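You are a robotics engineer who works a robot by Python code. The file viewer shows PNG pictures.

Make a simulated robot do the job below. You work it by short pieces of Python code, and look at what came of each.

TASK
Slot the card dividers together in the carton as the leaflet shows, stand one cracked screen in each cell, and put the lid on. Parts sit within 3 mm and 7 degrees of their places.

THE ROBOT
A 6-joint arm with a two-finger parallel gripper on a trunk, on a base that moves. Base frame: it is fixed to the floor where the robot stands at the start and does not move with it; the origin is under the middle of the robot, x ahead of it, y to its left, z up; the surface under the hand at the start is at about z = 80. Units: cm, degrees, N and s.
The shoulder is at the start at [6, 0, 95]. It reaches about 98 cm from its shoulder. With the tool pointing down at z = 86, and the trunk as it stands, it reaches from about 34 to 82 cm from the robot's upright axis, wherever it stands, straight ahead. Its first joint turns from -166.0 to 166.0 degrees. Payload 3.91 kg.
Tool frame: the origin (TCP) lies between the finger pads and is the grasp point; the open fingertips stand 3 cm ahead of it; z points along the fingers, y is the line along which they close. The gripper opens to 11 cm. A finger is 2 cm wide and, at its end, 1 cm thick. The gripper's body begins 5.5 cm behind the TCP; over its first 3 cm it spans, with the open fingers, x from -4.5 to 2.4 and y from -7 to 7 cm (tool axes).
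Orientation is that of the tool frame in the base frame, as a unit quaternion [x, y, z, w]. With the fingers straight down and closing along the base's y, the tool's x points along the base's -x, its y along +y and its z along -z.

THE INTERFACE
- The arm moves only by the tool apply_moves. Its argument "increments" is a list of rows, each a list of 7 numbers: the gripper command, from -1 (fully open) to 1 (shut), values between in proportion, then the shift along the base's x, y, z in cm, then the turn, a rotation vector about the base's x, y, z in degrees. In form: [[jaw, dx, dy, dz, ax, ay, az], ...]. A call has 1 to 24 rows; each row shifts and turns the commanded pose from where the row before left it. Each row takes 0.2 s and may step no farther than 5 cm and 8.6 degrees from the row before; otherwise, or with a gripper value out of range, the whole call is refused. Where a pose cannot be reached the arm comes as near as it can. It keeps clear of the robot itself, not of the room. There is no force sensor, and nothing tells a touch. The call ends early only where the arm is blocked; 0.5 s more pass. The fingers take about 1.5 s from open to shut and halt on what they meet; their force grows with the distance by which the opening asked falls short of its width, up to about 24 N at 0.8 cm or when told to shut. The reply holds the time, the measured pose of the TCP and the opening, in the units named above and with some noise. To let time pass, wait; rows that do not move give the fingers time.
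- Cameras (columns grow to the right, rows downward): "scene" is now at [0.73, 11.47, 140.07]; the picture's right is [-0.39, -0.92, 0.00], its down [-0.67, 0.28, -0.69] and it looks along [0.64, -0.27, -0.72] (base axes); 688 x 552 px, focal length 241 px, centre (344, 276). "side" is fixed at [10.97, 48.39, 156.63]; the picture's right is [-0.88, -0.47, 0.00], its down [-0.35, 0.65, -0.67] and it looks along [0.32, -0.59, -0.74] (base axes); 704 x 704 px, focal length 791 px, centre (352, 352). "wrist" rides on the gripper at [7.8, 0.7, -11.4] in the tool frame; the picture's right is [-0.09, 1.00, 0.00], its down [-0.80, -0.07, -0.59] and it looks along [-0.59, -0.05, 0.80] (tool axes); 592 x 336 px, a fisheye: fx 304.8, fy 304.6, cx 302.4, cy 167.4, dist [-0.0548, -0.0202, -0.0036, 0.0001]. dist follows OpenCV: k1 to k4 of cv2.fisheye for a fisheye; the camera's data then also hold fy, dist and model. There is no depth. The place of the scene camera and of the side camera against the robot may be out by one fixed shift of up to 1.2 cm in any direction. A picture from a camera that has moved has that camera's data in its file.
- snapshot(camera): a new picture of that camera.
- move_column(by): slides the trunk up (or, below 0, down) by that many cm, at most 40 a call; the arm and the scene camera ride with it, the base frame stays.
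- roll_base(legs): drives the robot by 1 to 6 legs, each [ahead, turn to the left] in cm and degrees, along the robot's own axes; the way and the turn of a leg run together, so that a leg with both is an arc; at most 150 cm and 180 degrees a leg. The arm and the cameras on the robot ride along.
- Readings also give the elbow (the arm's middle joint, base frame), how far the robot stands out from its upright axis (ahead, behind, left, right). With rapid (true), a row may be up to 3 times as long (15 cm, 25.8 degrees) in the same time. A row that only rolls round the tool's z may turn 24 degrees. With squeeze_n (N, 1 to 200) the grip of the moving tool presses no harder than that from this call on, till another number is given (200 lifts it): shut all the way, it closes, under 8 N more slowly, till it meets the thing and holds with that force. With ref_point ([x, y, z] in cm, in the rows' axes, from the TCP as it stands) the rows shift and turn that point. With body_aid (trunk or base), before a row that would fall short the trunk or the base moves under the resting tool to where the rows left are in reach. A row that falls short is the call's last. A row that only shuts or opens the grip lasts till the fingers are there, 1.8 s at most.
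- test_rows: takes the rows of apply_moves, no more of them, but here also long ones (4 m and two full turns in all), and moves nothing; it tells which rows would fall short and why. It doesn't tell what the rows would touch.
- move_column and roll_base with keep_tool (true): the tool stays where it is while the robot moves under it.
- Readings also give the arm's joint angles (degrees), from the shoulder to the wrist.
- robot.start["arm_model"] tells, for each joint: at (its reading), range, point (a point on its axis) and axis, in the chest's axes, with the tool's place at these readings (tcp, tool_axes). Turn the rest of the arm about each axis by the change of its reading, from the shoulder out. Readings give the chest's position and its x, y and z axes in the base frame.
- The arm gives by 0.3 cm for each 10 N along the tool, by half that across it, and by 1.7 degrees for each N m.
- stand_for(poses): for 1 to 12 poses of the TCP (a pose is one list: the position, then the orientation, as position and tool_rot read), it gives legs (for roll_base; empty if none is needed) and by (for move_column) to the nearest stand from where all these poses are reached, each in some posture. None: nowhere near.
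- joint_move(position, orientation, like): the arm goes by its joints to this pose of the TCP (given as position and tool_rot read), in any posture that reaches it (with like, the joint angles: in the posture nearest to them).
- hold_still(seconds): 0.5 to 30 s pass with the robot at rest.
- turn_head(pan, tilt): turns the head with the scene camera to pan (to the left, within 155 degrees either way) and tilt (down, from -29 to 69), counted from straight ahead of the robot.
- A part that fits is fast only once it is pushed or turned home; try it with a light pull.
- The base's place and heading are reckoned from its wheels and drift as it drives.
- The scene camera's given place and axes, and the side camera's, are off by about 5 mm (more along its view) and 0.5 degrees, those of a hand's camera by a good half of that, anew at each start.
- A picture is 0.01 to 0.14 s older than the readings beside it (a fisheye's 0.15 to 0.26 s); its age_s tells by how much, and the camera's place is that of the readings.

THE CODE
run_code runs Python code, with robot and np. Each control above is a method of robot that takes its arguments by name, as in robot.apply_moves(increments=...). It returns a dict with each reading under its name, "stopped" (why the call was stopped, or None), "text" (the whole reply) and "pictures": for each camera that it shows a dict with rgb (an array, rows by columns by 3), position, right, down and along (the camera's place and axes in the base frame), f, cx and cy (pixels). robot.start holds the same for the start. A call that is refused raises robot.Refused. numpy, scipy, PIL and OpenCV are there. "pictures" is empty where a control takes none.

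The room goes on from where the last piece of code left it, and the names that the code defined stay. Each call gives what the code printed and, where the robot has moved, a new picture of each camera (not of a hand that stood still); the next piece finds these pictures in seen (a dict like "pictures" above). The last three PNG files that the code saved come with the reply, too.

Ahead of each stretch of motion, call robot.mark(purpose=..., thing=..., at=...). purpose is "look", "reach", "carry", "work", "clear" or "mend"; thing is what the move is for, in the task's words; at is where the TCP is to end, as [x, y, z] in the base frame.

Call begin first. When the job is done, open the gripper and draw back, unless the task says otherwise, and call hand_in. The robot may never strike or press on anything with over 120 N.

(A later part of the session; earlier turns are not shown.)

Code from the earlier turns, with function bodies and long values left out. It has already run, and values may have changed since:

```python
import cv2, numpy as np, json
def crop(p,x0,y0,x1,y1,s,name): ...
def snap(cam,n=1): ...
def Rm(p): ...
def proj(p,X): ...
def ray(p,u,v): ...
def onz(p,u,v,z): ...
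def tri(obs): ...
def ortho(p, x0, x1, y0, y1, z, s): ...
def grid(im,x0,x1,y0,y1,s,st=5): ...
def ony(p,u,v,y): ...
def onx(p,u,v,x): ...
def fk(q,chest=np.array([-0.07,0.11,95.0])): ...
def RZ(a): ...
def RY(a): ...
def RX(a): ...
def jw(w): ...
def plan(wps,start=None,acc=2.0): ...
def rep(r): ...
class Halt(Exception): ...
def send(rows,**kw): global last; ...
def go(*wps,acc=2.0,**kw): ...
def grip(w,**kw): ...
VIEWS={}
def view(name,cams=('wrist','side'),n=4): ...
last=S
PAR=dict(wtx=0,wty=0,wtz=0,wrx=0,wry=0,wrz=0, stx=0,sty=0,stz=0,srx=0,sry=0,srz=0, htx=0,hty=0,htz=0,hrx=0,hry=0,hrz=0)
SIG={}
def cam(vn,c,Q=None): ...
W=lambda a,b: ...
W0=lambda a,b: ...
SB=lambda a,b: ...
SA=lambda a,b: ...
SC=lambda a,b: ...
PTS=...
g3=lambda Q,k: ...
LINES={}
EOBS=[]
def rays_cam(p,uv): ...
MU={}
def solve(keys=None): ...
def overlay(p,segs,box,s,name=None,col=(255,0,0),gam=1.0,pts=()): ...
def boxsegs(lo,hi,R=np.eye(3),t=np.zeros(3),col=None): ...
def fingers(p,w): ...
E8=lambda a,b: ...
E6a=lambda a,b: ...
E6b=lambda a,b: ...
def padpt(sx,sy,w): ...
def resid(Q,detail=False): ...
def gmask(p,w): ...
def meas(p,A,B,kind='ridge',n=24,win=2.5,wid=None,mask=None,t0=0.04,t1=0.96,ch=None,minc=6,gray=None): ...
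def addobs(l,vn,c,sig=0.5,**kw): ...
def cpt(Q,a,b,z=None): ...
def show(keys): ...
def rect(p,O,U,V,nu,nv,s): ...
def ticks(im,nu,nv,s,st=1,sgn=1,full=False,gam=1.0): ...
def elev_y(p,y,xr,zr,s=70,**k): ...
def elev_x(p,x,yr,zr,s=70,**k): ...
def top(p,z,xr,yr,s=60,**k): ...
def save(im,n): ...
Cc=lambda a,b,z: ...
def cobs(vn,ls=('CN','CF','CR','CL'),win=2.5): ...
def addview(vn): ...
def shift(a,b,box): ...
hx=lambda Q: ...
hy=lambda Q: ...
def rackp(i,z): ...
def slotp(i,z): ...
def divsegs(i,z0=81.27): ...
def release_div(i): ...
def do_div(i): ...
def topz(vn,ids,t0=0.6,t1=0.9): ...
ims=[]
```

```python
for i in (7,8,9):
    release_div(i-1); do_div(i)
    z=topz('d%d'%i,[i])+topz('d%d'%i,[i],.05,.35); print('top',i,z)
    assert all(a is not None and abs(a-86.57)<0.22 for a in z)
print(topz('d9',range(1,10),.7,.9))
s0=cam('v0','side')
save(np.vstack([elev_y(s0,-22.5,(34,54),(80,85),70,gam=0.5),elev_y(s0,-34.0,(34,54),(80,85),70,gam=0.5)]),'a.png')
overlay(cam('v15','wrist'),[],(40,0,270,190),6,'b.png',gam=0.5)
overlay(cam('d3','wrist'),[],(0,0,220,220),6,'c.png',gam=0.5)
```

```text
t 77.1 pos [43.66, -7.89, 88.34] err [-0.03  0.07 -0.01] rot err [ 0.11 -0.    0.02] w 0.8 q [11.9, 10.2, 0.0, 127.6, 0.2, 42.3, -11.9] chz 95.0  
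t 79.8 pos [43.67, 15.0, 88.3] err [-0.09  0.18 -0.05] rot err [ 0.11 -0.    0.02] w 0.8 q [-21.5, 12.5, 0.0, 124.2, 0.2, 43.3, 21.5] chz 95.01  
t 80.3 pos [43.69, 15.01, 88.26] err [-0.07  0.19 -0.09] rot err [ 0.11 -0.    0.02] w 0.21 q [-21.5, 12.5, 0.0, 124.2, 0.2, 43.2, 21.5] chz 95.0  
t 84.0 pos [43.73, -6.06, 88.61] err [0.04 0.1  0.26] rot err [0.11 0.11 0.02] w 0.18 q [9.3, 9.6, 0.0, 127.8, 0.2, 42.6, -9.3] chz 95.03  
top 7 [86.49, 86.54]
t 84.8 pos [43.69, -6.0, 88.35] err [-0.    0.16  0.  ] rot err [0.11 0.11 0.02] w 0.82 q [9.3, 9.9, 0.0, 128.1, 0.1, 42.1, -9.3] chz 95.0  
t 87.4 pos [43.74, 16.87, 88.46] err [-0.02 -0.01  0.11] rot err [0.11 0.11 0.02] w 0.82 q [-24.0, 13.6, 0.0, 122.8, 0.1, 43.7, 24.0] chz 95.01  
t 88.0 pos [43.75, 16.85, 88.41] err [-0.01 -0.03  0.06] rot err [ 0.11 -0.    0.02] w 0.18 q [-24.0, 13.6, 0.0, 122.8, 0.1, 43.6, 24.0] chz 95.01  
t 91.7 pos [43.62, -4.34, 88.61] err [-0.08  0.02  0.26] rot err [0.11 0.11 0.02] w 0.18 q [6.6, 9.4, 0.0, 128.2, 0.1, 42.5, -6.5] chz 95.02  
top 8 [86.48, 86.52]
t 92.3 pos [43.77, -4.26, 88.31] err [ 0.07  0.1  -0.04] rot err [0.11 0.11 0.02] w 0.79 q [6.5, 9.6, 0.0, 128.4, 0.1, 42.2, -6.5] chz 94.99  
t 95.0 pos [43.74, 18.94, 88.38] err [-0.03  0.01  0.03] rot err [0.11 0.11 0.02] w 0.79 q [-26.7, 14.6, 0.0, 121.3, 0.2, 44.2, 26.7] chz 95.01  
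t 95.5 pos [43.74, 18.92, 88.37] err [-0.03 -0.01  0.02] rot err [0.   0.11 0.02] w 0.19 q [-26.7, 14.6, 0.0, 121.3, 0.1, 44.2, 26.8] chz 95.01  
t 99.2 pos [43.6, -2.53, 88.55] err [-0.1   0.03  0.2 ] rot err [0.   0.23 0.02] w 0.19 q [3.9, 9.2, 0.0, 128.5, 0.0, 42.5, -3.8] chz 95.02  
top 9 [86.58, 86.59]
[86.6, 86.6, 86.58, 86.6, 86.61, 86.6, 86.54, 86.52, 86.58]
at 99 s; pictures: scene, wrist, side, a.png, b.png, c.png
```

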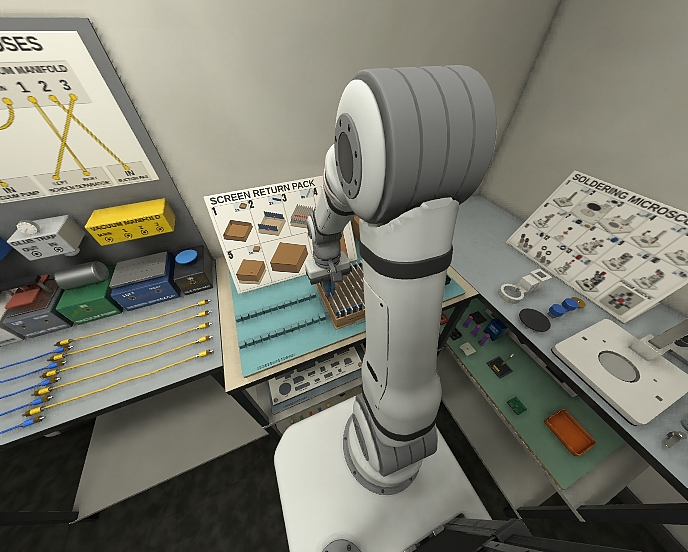

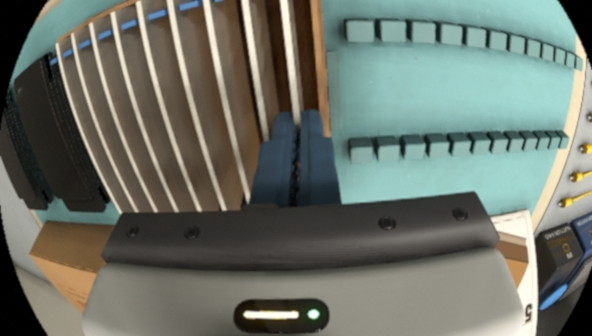

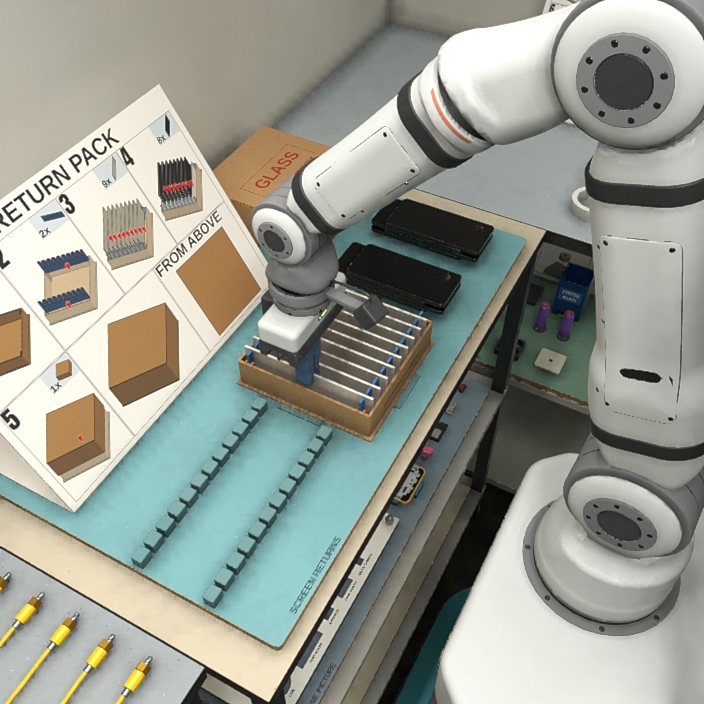

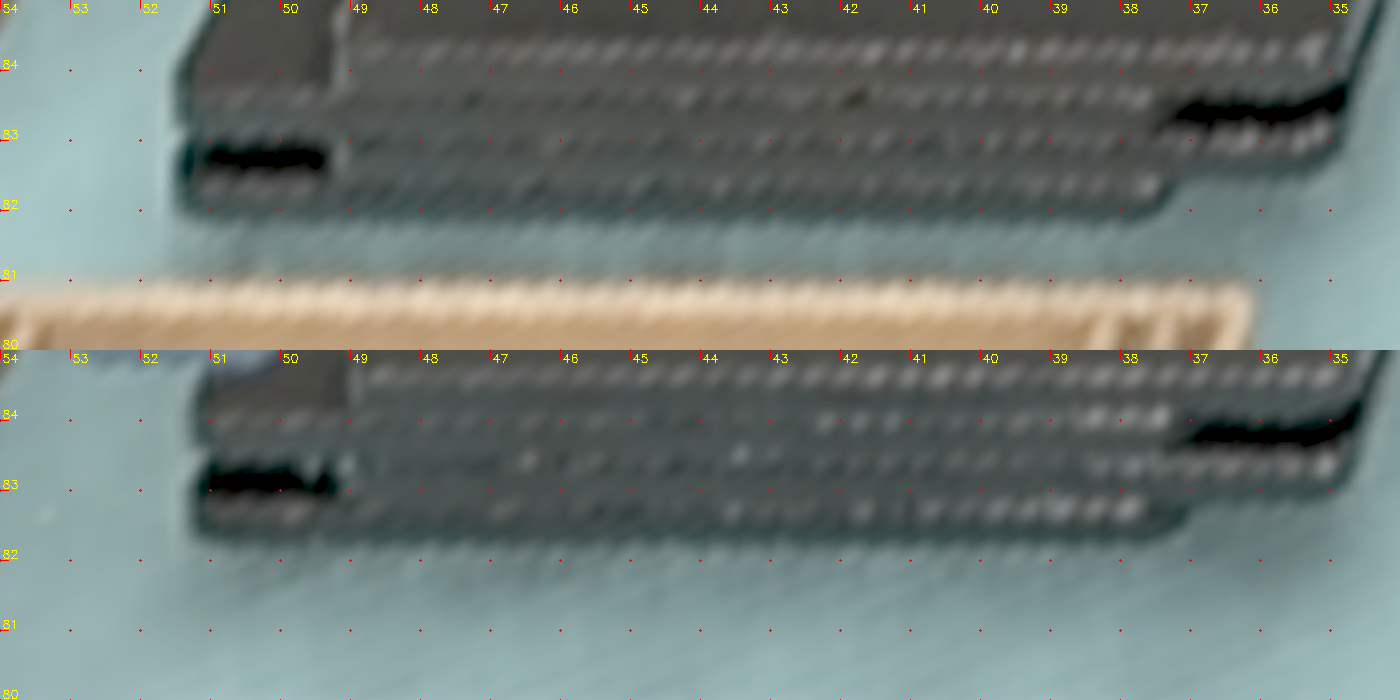

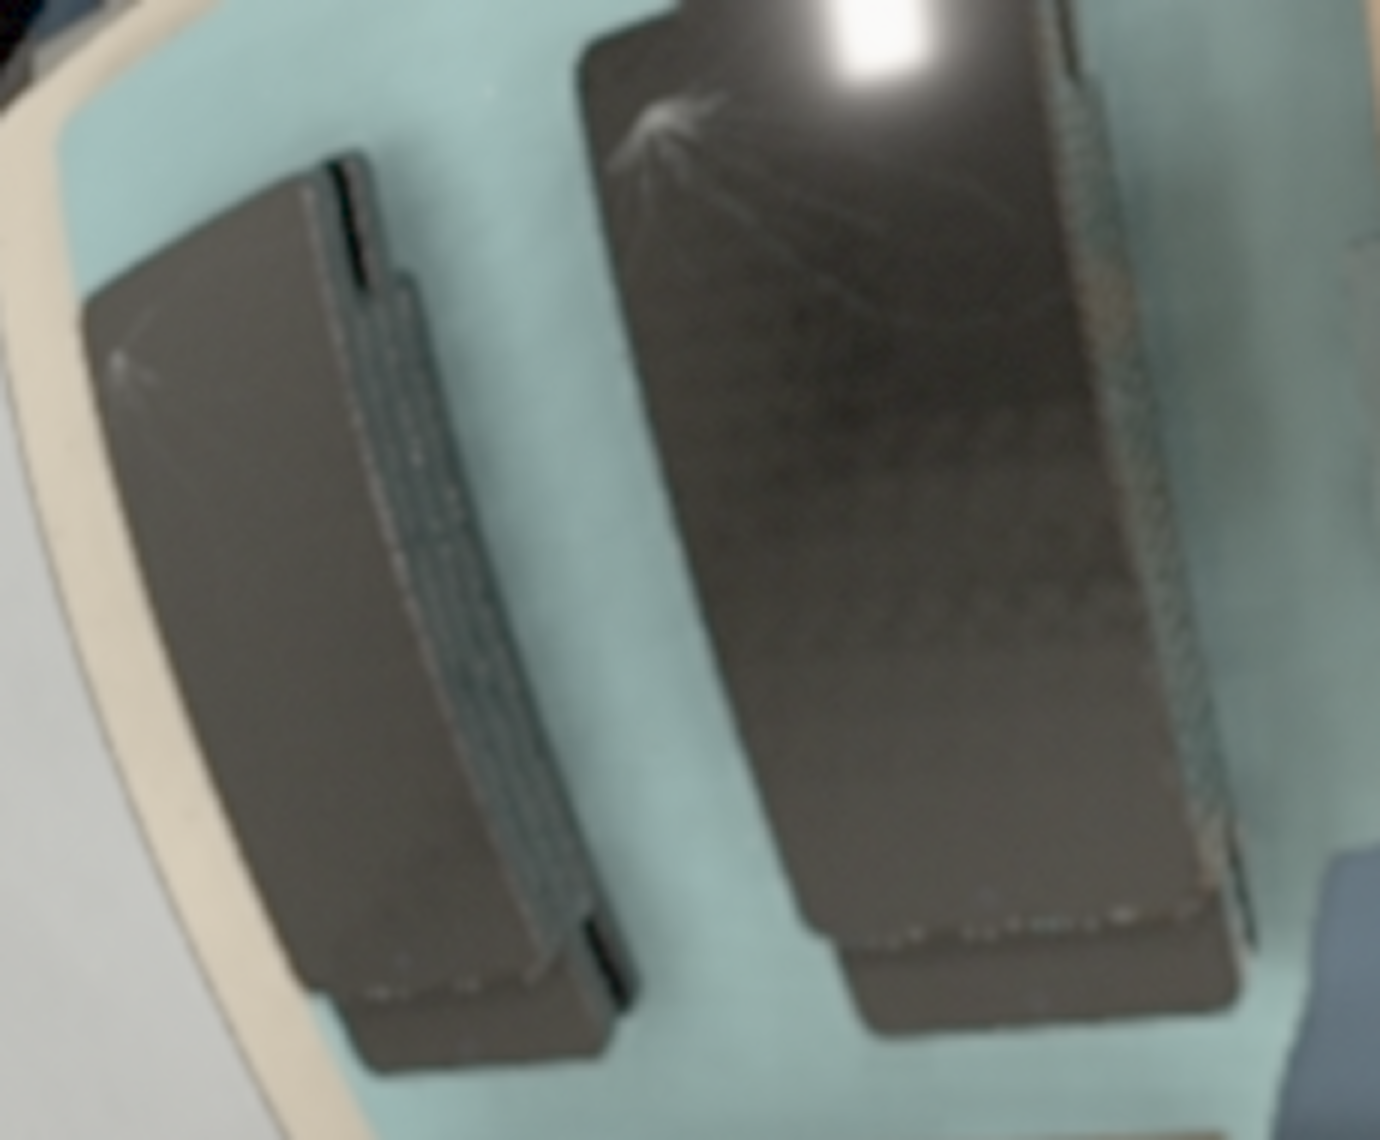

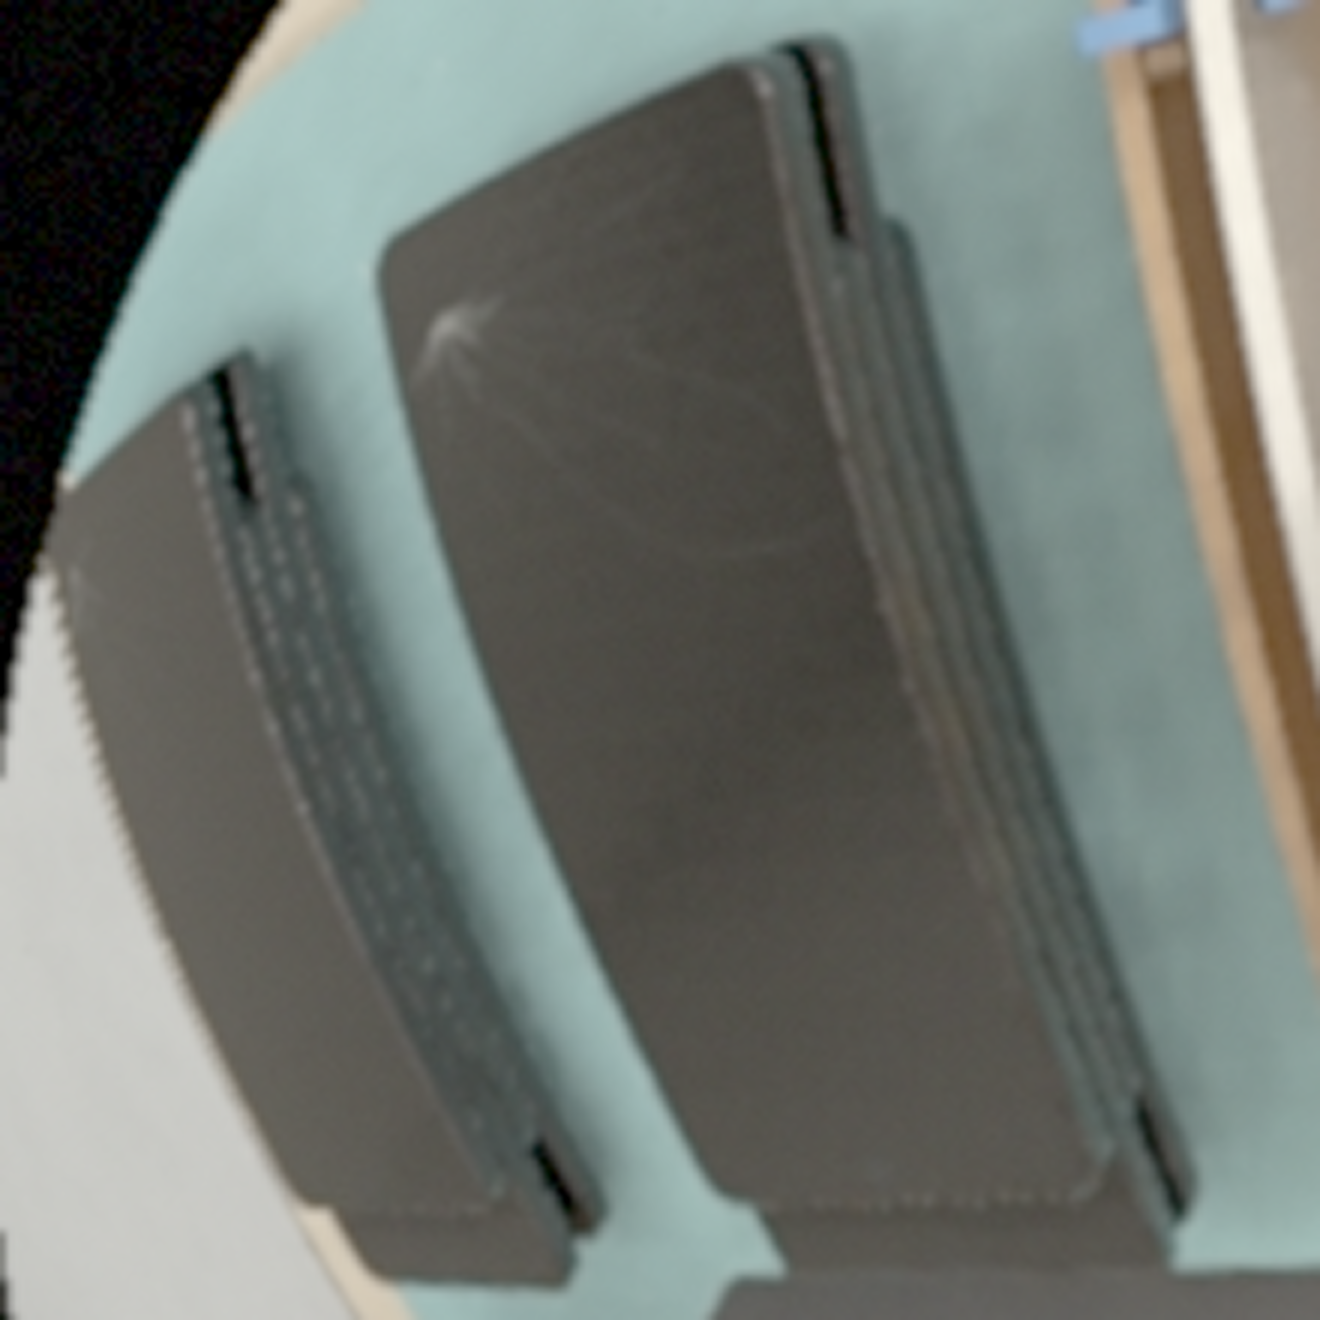

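```python
for vn in ['v16','d2','d3','d4','d5','d6','d7','d8','d9']: SIG[vn+'_tz']=0.08; MU[vn+'_tz']=0.24; PAR[vn+'_tz']=0.24
PAR.update(SL=14.4,SW=6.6,STh=0.64,Soff=2.2,Mz=81.0,Ax=43.65,Ay=-26.6,Aa=-0.13,Bx=43.6,By=-38.6,Ba=-0.13,Lx=65.7,Ly=-33.5,La=-0.13,LLx=18.9,LLy=18.1,Lz=88.2)
def ppt(Q,P_,a,b,z): return RZ(Q[P_+'a'])@np.array([a,b,0])+[Q[P_+'x'],Q[P_+'y'],z]
for P_ in 'AB':
    LINES[P_+'right']=(lambda P_:lambda Q:(ppt(Q,P_,-Q['Soff']/2-6.3,-Q['SW']/2,Q['Mz']+4*Q['STh']),ppt(Q,P_,-Q['Soff']/2+6.3,-Q['SW']/2,Q['Mz']+4*Q['STh'])))(P_)
    LINES[P_+'near']=(lambda P_:lambda Q:(ppt(Q,P_,-Q['Soff']/2-Q['SL']/2,-2.6,Q['Mz']+4*Q['STh']),ppt(Q,P_,-Q['Soff']/2-Q['SL']/2,2.0,Q['Mz']+4*Q['STh'])))(P_)
    LINES[P_+'near2']=(lambda P_:lambda Q:(ppt(Q,P_,-Q['Soff']/2-Q['SL']/2,-2.0,Q['Mz']+1*Q['STh']),ppt(Q,P_,-Q['Soff']/2-Q['SL']/2,2.6,Q['Mz']+1*Q['STh'])))(P_)
    LINES[P_+'far']=(lambda P_:lambda Q:(ppt(Q,P_,Q['Soff']/2+Q['SL']/2,-2.6,Q['Mz']+3*Q['STh']),ppt(Q,P_,Q['Soff']/2+Q['SL']/2,2.6,Q['Mz']+3*Q['STh'])))(P_)
    LINES[P_+'left']=(lambda P_:lambda Q:(ppt(Q,P_,Q['Soff']/2-6.3,Q['SW']/2,Q['Mz']),ppt(Q,P_,Q['Soff']/2+6.3,Q['SW']/2,Q['Mz'])))(P_)
def lpt(Q,a,b,z): return ppt(Q,'L',a*Q['LLx']/2,b*Q['LLy']/2,z)
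LINES['LtN']=lambda Q:(lpt(Q,-1,1,Q['Lz']),lpt(Q,-1,-1,Q['Lz']))
LINES['LtF']=lambda Q:(lpt(Q,1,0.6,Q['Lz']),lpt(Q,1,-1,Q['Lz']))
LINES['LtL']=lambda Q:(lpt(Q,-1,1,Q['Lz']),lpt(Q,0.4,1,Q['Lz']))
LINES['LtR']=lambda Q:(lpt(Q,-1,-1,Q['Lz']),lpt(Q,1,-1,Q['Lz']))
LINES['LbN']=lambda Q:(lpt(Q,-1,1,Q['Mz']),lpt(Q,-1,-1,Q['Mz']))
LINES['LbL']=lambda Q:(lpt(Q,-1,1,Q['Mz']),lpt(Q,-0.1,1,Q['Mz']))
LINES['LvNL']=lambda Q:(lpt(Q,-1,1,Q['Mz']),lpt(Q,-1,1,Q['Lz']))
LINES['LvNR']=lambda Q:(lpt(Q,-1,-1,Q['Mz']),lpt(Q,-1,-1,Q['Lz']))
NL=[l for l in LINES if l[0] in 'ABL']
def chk():
    segs=[LINES[l](PAR) for l in NL]
    overlay(cam('v14','side'),segs,(200,110,510,330),4.5,'a.png',gam=.7)
    overlay(cam('v1','wrist'),segs,(20,10,210,250),5,'b.png',gam=.7)
    overlay(cam('v15','wrist'),segs,(30,0,280,250),5,'c.png',gam=.7)
chk()
```

```text
at 99 s; pictures: a.png, b.png, c.png
```

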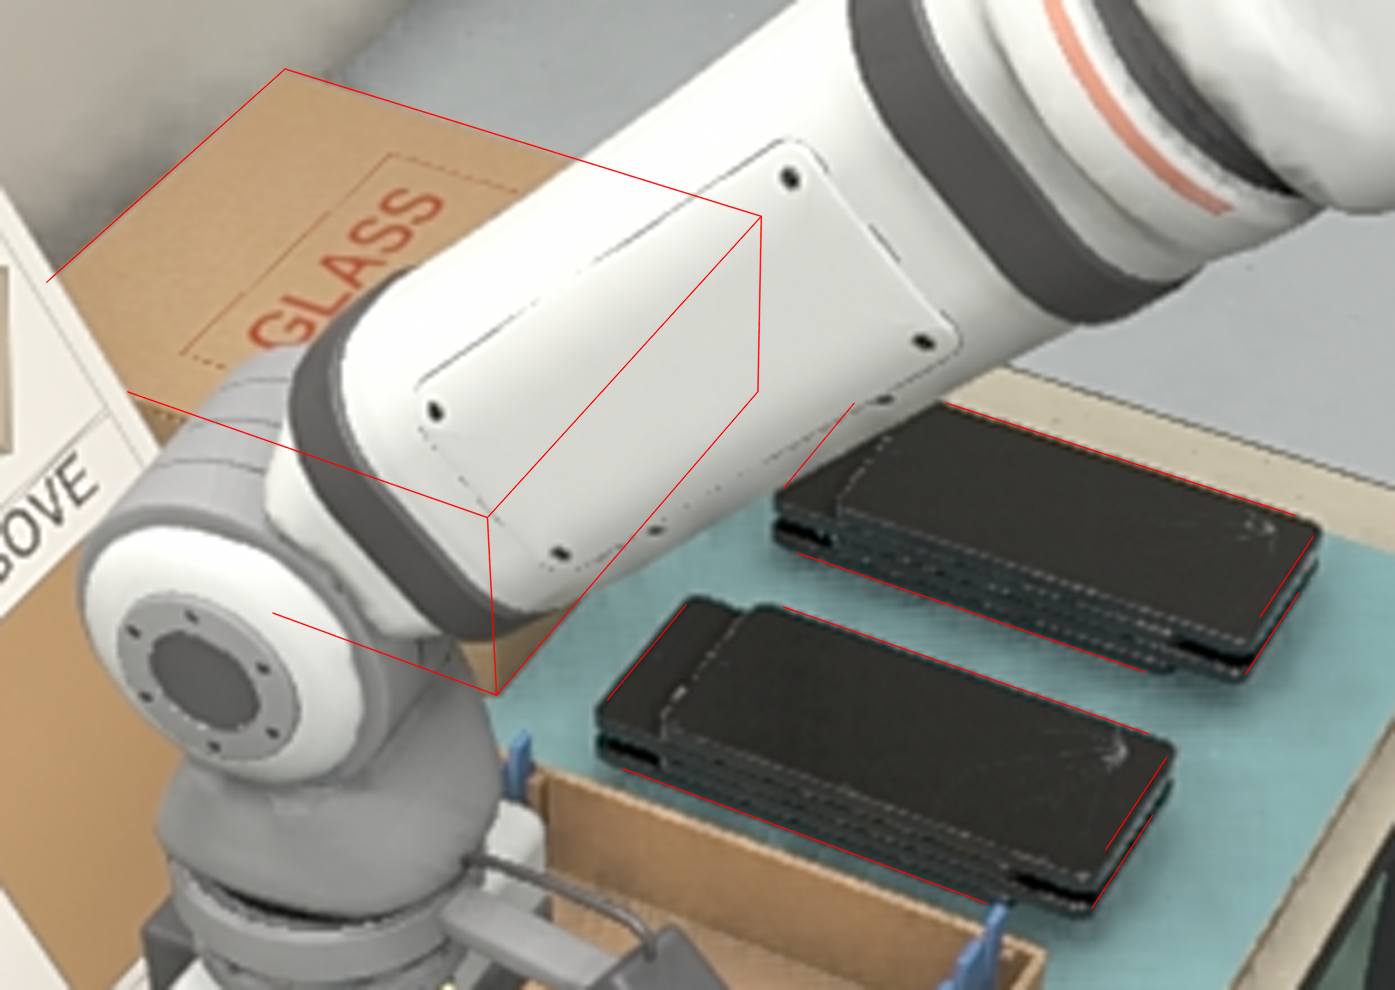

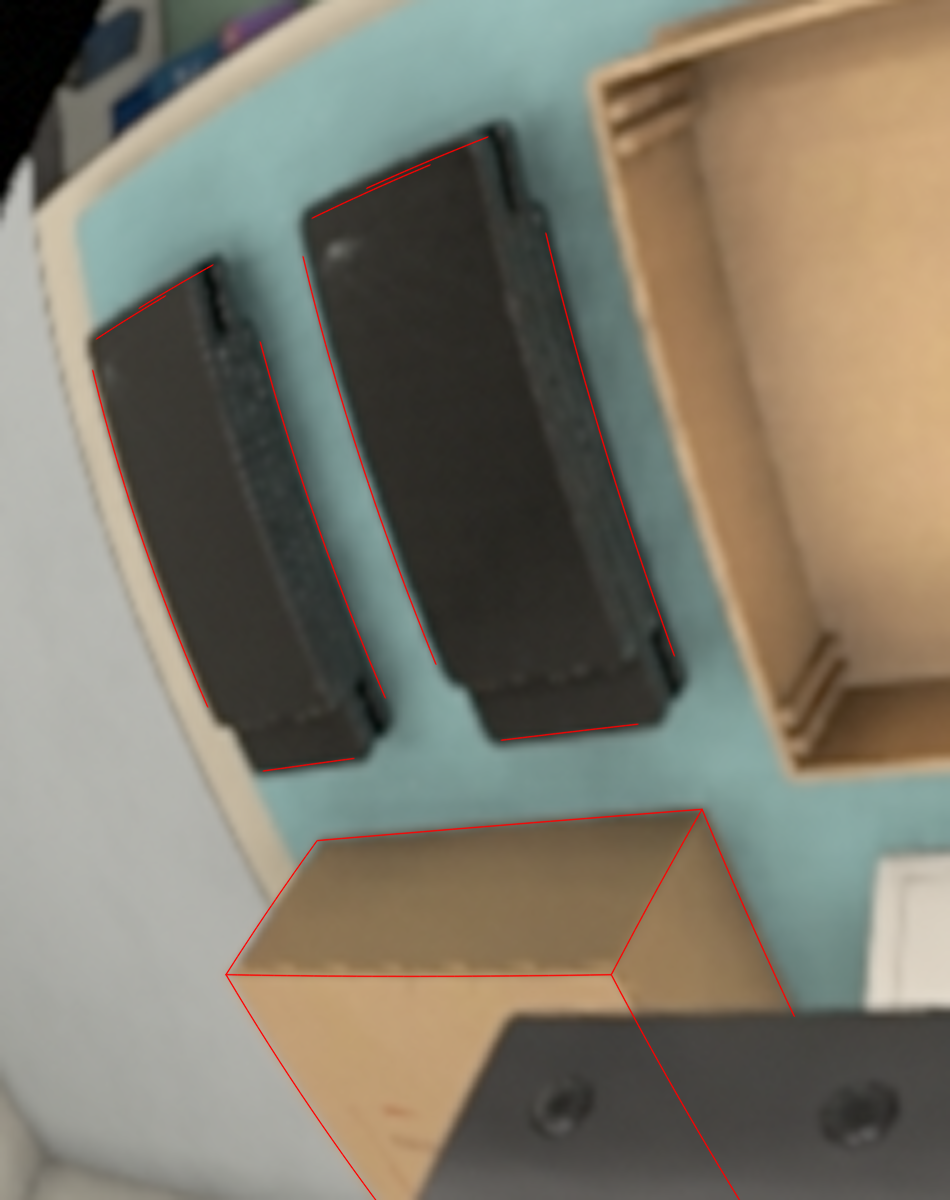

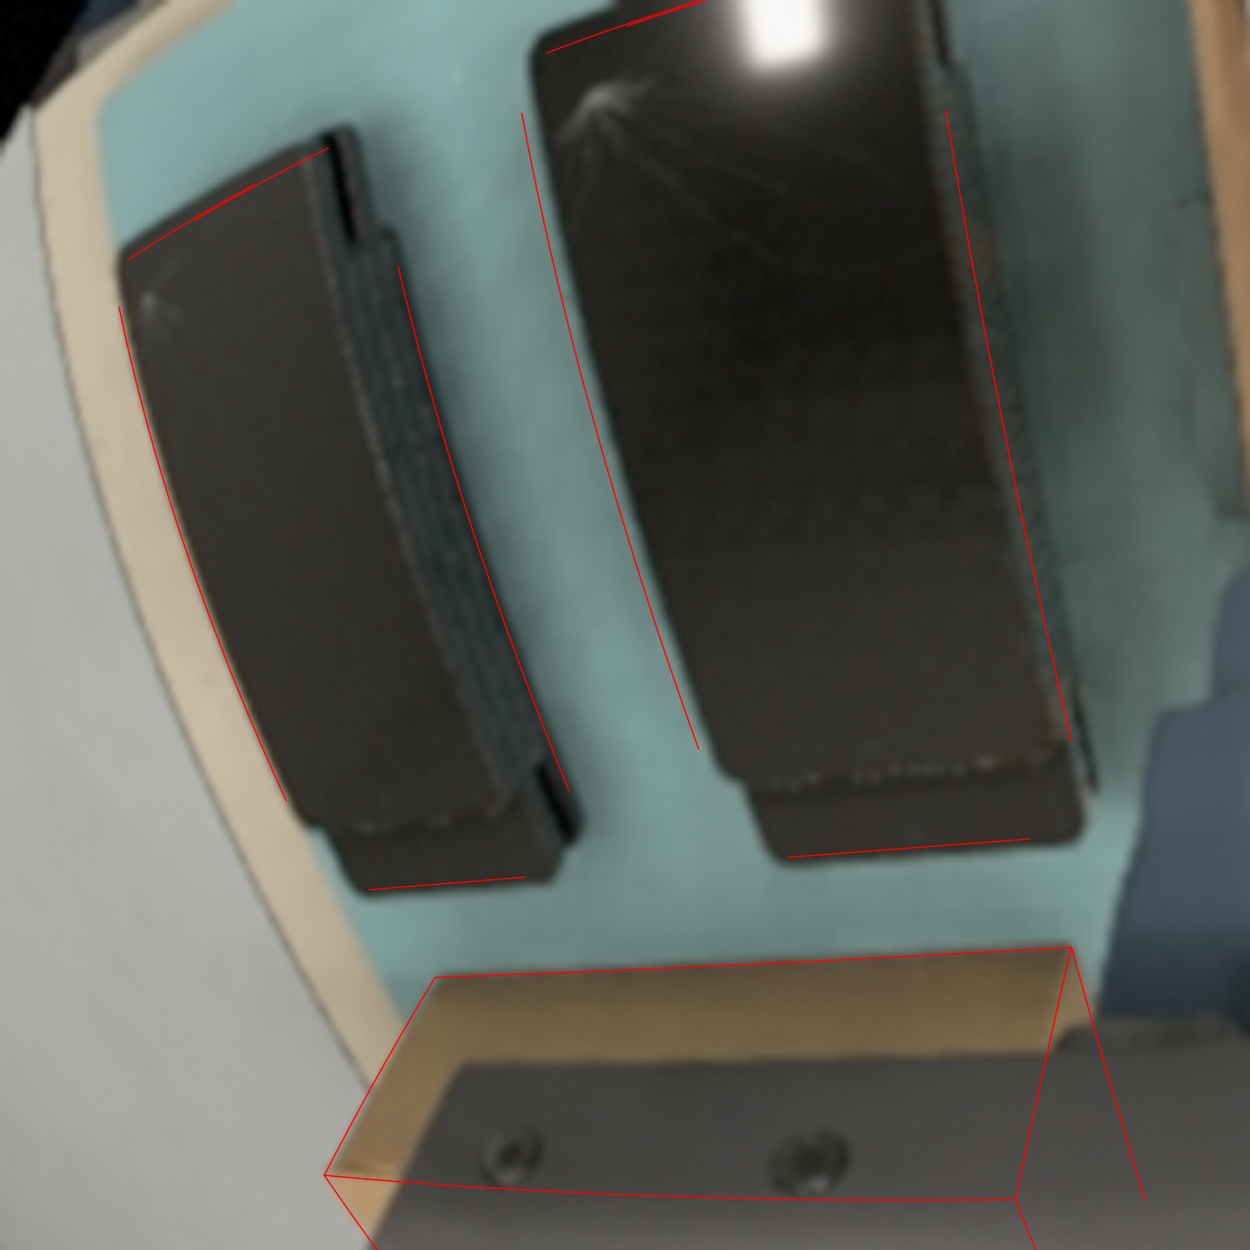

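```python
PAR.update(Ay=-26.3,By=-38.5,SL=14.7,Ax=43.6,Bx=43.55)
def chroma(p):
    im=p['f32']; return (im[...,0]-im[...,2]).astype(np.float32)
for it in range(2):
    for vn,c in [('v12','side'),('v2','side'),('v0','wrist'),('v1','wrist'),('v15','wrist'),('v17','wrist'),('v2','wrist'),('v14','wrist'),('v12','wrist')]:
        p=cam(vn,c); o={}
        if (vn,c)==('v2','side'): vn='v0'; ls=[P_+e for P_ in 'AB' for e in ('right','near2','left')]+['Afar']
        elif (vn,c)==('v12','side'): ls=['LtN','LtF','LtL','LtR','LbN','LbL','LvNL']
        elif vn in('v0','v1'): ls=[P_+e for P_ in 'AB' for e in ('right','near','left','far')]+['LtN','LbN','LbL','LvNL','LvNR','LtR']
        elif vn in('v15','v17'): ls=['Aright','Afar','Bright','Bnear','Bleft','Bfar','LbN','LvNR']
        elif vn=='v12': ls=['LtN','LtL','LbL']
        else: ls=['LtN','LtL','LbN','LbL','LvNL','LvNR','LtR']
        for l in ls:
            g=chroma(cam(vn,c)) if l in ('LtF','LtR','LbN','LbL','LvNR') else None
            kw={}
            if (vn,c,l)==('v12','side','LbN'): kw=dict(t1=0.5)
            if (vn,c,l)==('v12','side','LtR'): kw=dict(t0=0.15)
            if (vn,c,l)==('v12','side','LtN'): kw=dict(t1=0.8)
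            o[l]=addobs(l,vn,c,kind='0',win=2.5 if it==0 else 1.8,sig=1.0,n=14,gray=g,minc=3,**kw)[0]
        if it: print(vn,c,o)
    sg=solve([k for k in PAR if not(k[0] in 'vd' and '_' in k and k.split('_')[0] not in {o['v'] for o in EOBS})])
show(['SL','SW','STh','Soff','Mz','Ax','Ay','Aa','Bx','By','Ba']);show(['Lx','Ly','La','LLx','LLy','Lz']); show(['Cx','Cy','Ca','CLx','CLy','Cz','dz','Fz'])
print({k:(round(float(v.mean()),2),round(float(v.std()),2)) for k,v in resid(PAR,True).items() if k[0] in LINES and (abs(v.mean())>0.25 or v.std()>0.35)})
for k in ['wt','wr','st','sr']: print(k,g3(PAR,k),g3(sg,k))
```

```text
v12 side {'LtN': 13, 'LtF': 14, 'LtL': 13, 'LtR': 14, 'LbN': 14, 'LbL': 14, 'LvNL': 14}
v0 side {'Aright': 0, 'Anear2': 14, 'Aleft': 0, 'Bright': 0, 'Bnear2': 14, 'Bleft': 0, 'Afar': 14}
v0 wrist {'Aright': 0, 'Anear': 14, 'Aleft': 0, 'Afar': 14, 'Bright': 0, 'Bnear': 14, 'Bleft': 0, 'Bfar': 5, 'LtN': 6, 'LbN': 6, 'LbL': 14, 'LvNL': 12, 'LvNR': 0, 'LtR': 0}
v1 wrist {'Aright': 0, 'Anear': 14, 'Aleft': 0, 'Afar': 14, 'Bright': 0, 'Bnear': 14, 'Bleft': 0, 'Bfar': 14, 'LtN': 14, 'LbN': 14, 'LbL': 11, 'LvNL': 12, 'LvNR': 14, 'LtR': 8}
v15 wrist {'Aright': 0, 'Afar': 14, 'Bright': 0, 'Bnear': 14, 'Bleft': 0, 'Bfar': 14, 'LbN': 14, 'LvNR': 12}
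v17 wrist {'Aright': 0, 'Afar': 0, 'Bright': 0, 'Bnear': 4, 'Bleft': 0, 'Bfar': 13, 'LbN': 1, 'LvNR': 12}
v2 wrist {'LtN': 14, 'LtL': 10, 'LbN': 14, 'LbL': 14, 'LvNL': 13, 'LvNR': 13, 'LtR': 13}
v14 wrist {'LtN': 12, 'LtL': 3, 'LbN': 13, 'LbL': 3, 'LvNL': 12, 'LvNR': 11, 'LtR': 11}
v12 wrist {'LtN': 0, 'LtL': 14, 'LbL': 13}
{'SL': (10395.167, 0.05), 'SW': (6.242, 0.0), 'STh': (0.884, 0.05), 'Soff': (-10378.494, 0.05), 'Mz': (81.123, 0.1), 'Ax': (43.233, 0.63), 'Ay': (33.452, 0.0), 'Aa': (0.032, 0.61), 'Bx': (43.279, 0.08), 'By': (-41.189, 0.0), 'Ba': (0.357, 0.59)}
{'Lx': (65.517, 0.07), 'Ly': (-33.166, 0.07), 'La': (0.328, 0.14), 'LLx': (18.838, 0.08), 'LLy': (18.035, 0.07), 'Lz': (88.303, 0.09)}
{'Cx': (43.688, 0.03), 'Cy': (-9.789, 0.03), 'Ca': (-0.128, 0.09), 'CLx': (17.902, 0.03), 'CLy': (17.108, 0.03), 'Cz': (85.149, 0.08), 'dz': (86.341, 0.08), 'Fz': (81.244, 0.09)}
{('CN', 'v1', 'wrist'): (0.27, 0.11), ('LtR', 'v12', 'side'): (0.36, 0.14), ('LbL', 'v12', 'side'): (-0.29, 0.11), ('LvNL', 'v12', 'side'): (0.19, 0.46), ('Anear2', 'v0', 'side'): (0.8, 0.07), ('Bnear2', 'v0', 'side'): (0.37, 0.11), ('Anear', 'v0', 'wrist'): (-0.55, 0.34), ('Afar', 'v0', 'wrist'): (0.26, 0.15), ('LbN', 'v0', 'wrist'): (-0.35, 0.13), ('LvNL', 'v0', 'wrist'): (0.3, 0.52), ('Anear', 'v1', 'wrist'): (-0.28, 0.13), ('LvNR', 'v1', 'wrist'): (-0.4, 0.25), ('LbL', 'v2', 'wrist'): (0.05, 0.4), ('LvNL', 'v2', 'wrist'): (-0.02, 0.37), ('LvNR', 'v2', 'wrist'): (-0.43, 0.24), ('LtR', 'v14', 'wrist'): (0.26, 0.08)}
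wt [ 0.03  0.32 -0.04] [0.03 0.02 0.07]
wr [0.21 0.21 0.18] [0.05 0.06 0.07]
st [-0.51 -0.04  0.82] [0.18 0.12 0.19]
sr [0.16 0.11 0.02] [0.09 0.1  0.08]
at 99 s; pictures: none, as the robot has not moved
```

```python
EOBS[:]=[o for o in EOBS if o['l'][0] not in 'AB']
PAR.update(SL=14.7,SW=6.6,STh=0.64,Soff=2.2,Ax=43.6,Ay=-26.3,Aa=-0.13,Bx=43.55,By=-38.5,Ba=-0.13)
for k,s_ in dict(SL=.5,SW=.4,STh=.04,Soff=.05,Ax=1,Ay=1,Aa=1,Bx=1,By=1,Ba=1).items(): MU[k]=PAR[k]; SIG[k]=s_
def active(): 
    used={o['v'] for o in EOBS}|{a for o in PTS.values() for a,_,_ in o}
    return [k for k in PAR if not('_' in k and k.split('_')[0] in VIEWS and k.split('_')[0] not in used)]
for it in range(2):
    for vn,c in [('v0','side'),('v0','wrist'),('v1','wrist'),('v15','wrist'),('v17','wrist'),('d3','wrist')]:
        o={}
        if c=='side': ls=[P_+e for P_ in 'AB' for e in ('right','near2','left')]+['Afar']
        elif vn in('v0','v1'): ls=[P_+e for P_ in 'AB' for e in ('right','near2','left','far')]
        elif vn=='d3': ls=['Aright','Anear','Aleft','Bnear','Bleft','Bfar']
        else: ls=['Aright','Afar','Bright','Bnear','Bleft','Bfar']
        for l in ls: o[l]=addobs(l,vn,c,kind='0',win=2.5 if it==0 else 1.8,sig=1.0,n=14,minc=3)[0]
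        if it: print(vn,c,o)
    sg=solve(active())
show(['SL','SW','STh','Soff','Mz','Ax','Ay','Aa','Bx','By','Ba']);show(['Lx','Ly','La','LLx','LLy','Lz']); show(['Cx','Cy','Ca','CLx','CLy','Cz','dz','Fz'])
print({k:(round(float(v.mean()),2),round(float(v.std()),2)) for k,v in resid(PAR,True).items() if k[0] in LINES and (abs(v.mean())>0.25 or v.std()>0.35)})
segs=[LINES[l](PAR) for l in NL]
overlay(cam('v12','side'),segs,(200,110,510,330),4.5,'a.png',gam=.7)
save(top(cam('v15','wrist'),PAR['Mz']+4*PAR['STh'],(33,54),(-44,-21),55,gam=.5),'b.png')
save(top(cam('v0','side'),PAR['Mz']+4*PAR['STh'],(33,54),(-44,-21),55,gam=.5),'c.png')
```

```text
v0 side {'Aright': 14, 'Anear2': 14, 'Aleft': 14, 'Bright': 14, 'Bnear2': 14, 'Bleft': 14, 'Afar': 14}
v0 wrist {'Aright': 14, 'Anear2': 14, 'Aleft': 13, 'Afar': 14, 'Bright': 14, 'Bnear2': 14, 'Bleft': 12, 'Bfar': 5}
v1 wrist {'Aright': 14, 'Anear2': 14, 'Aleft': 14, 'Afar': 14, 'Bright': 14, 'Bnear2': 14, 'Bleft': 14, 'Bfar': 14}
v15 wrist {'Aright': 14, 'Afar': 14, 'Bright': 14, 'Bnear': 14, 'Bleft': 14, 'Bfar': 14}
v17 wrist {'Aright': 14, 'Afar': 0, 'Bright': 13, 'Bnear': 5, 'Bleft': 14, 'Bfar': 13}
d3 wrist {'Aright': 14, 'Anear': 14, 'Aleft': 14, 'Bnear': 0, 'Bleft': 6, 'Bfar': 14}
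{'SL': (14.632, 0.07), 'SW': (6.23, 0.06), 'STh': (0.733, 0.02), 'Soff': (2.199, 0.05), 'Mz': (81.165, 0.09), 'Ax': (43.443, 0.04), 'Ay': (-26.136, 0.05), 'Aa': (-0.11, 0.19), 'Bx': (43.4, 0.05), 'By': (-38.042, 0.07), 'Ba': (-0.31, 0.24)}
{'Lx': (65.485, 0.07), 'Ly': (-33.121, 0.07), 'La': (0.274, 0.14), 'LLx': (18.843, 0.08), 'LLy': (17.963, 0.06), 'Lz': (88.333, 0.09)}
{'Cx': (43.677, 0.03), 'Cy': (-9.773, 0.03), 'Ca': (-0.166, 0.09), 'CLx': (17.887, 0.03), 'CLy': (17.097, 0.03), 'Cz': (85.171, 0.08), 'dz': (86.384, 0.08), 'Fz': (81.265, 0.08)}
{('LtR', 'v12', 'side'): (0.42, 0.15), ('LbL', 'v12', 'side'): (-0.44, 0.11), ('LvNL', 'v12', 'side'): (0.07, 0.45), ('LbN', 'v0', 'wrist'): (-0.28, 0.13), ('LbL', 'v0', 'wrist'): (0.3, 0.1), ('LvNL', 'v0', 'wrist'): (0.6, 0.51), ('LvNR', 'v1', 'wrist'): (-0.3, 0.25), ('LbL', 'v2', 'wrist'): (-0.03, 0.4), ('LvNL', 'v2', 'wrist'): (-0.03, 0.37), ('LvNR', 'v2', 'wrist'): (-0.39, 0.24), ('LbL', 'v14', 'wrist'): (-0.27, 0.14), ('LtR', 'v14', 'wrist'): (0.31, 0.08), ('Anear2', 'v0', 'side'): (0.48, 0.08), ('Bnear2', 'v0', 'side'): (0.31, 0.15), ('Bleft', 'v0', 'side'): (0.43, 0.11), ('Aleft', 'v0', 'wrist'): (1.28, 0.11), ('Bleft', 'v0', 'wrist'): (-1.06, 0.06), ('Anear2', 'v1', 'wrist'): (-0.3, 0.12), ('Aleft', 'v1', 'wrist'): (-0.46, 0.08), ('Bleft', 'v1', 'wrist'): (0.5, 0.1), ('Bnear', 'v17', 'wrist'): (-0.76, 0.08), ('Bfar', 'v17', 'wrist'): (0.29, 0.07), ('Aright', 'd3', 'wrist'): (0.31, 0.03), ('Aleft', 'd3', 'wrist'): (-0.59, 0.14), ('Bleft', 'd3', 'wrist'): (0.98, 0.16)}
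at 99 s; pictures: a.png, b.png, c.png
```

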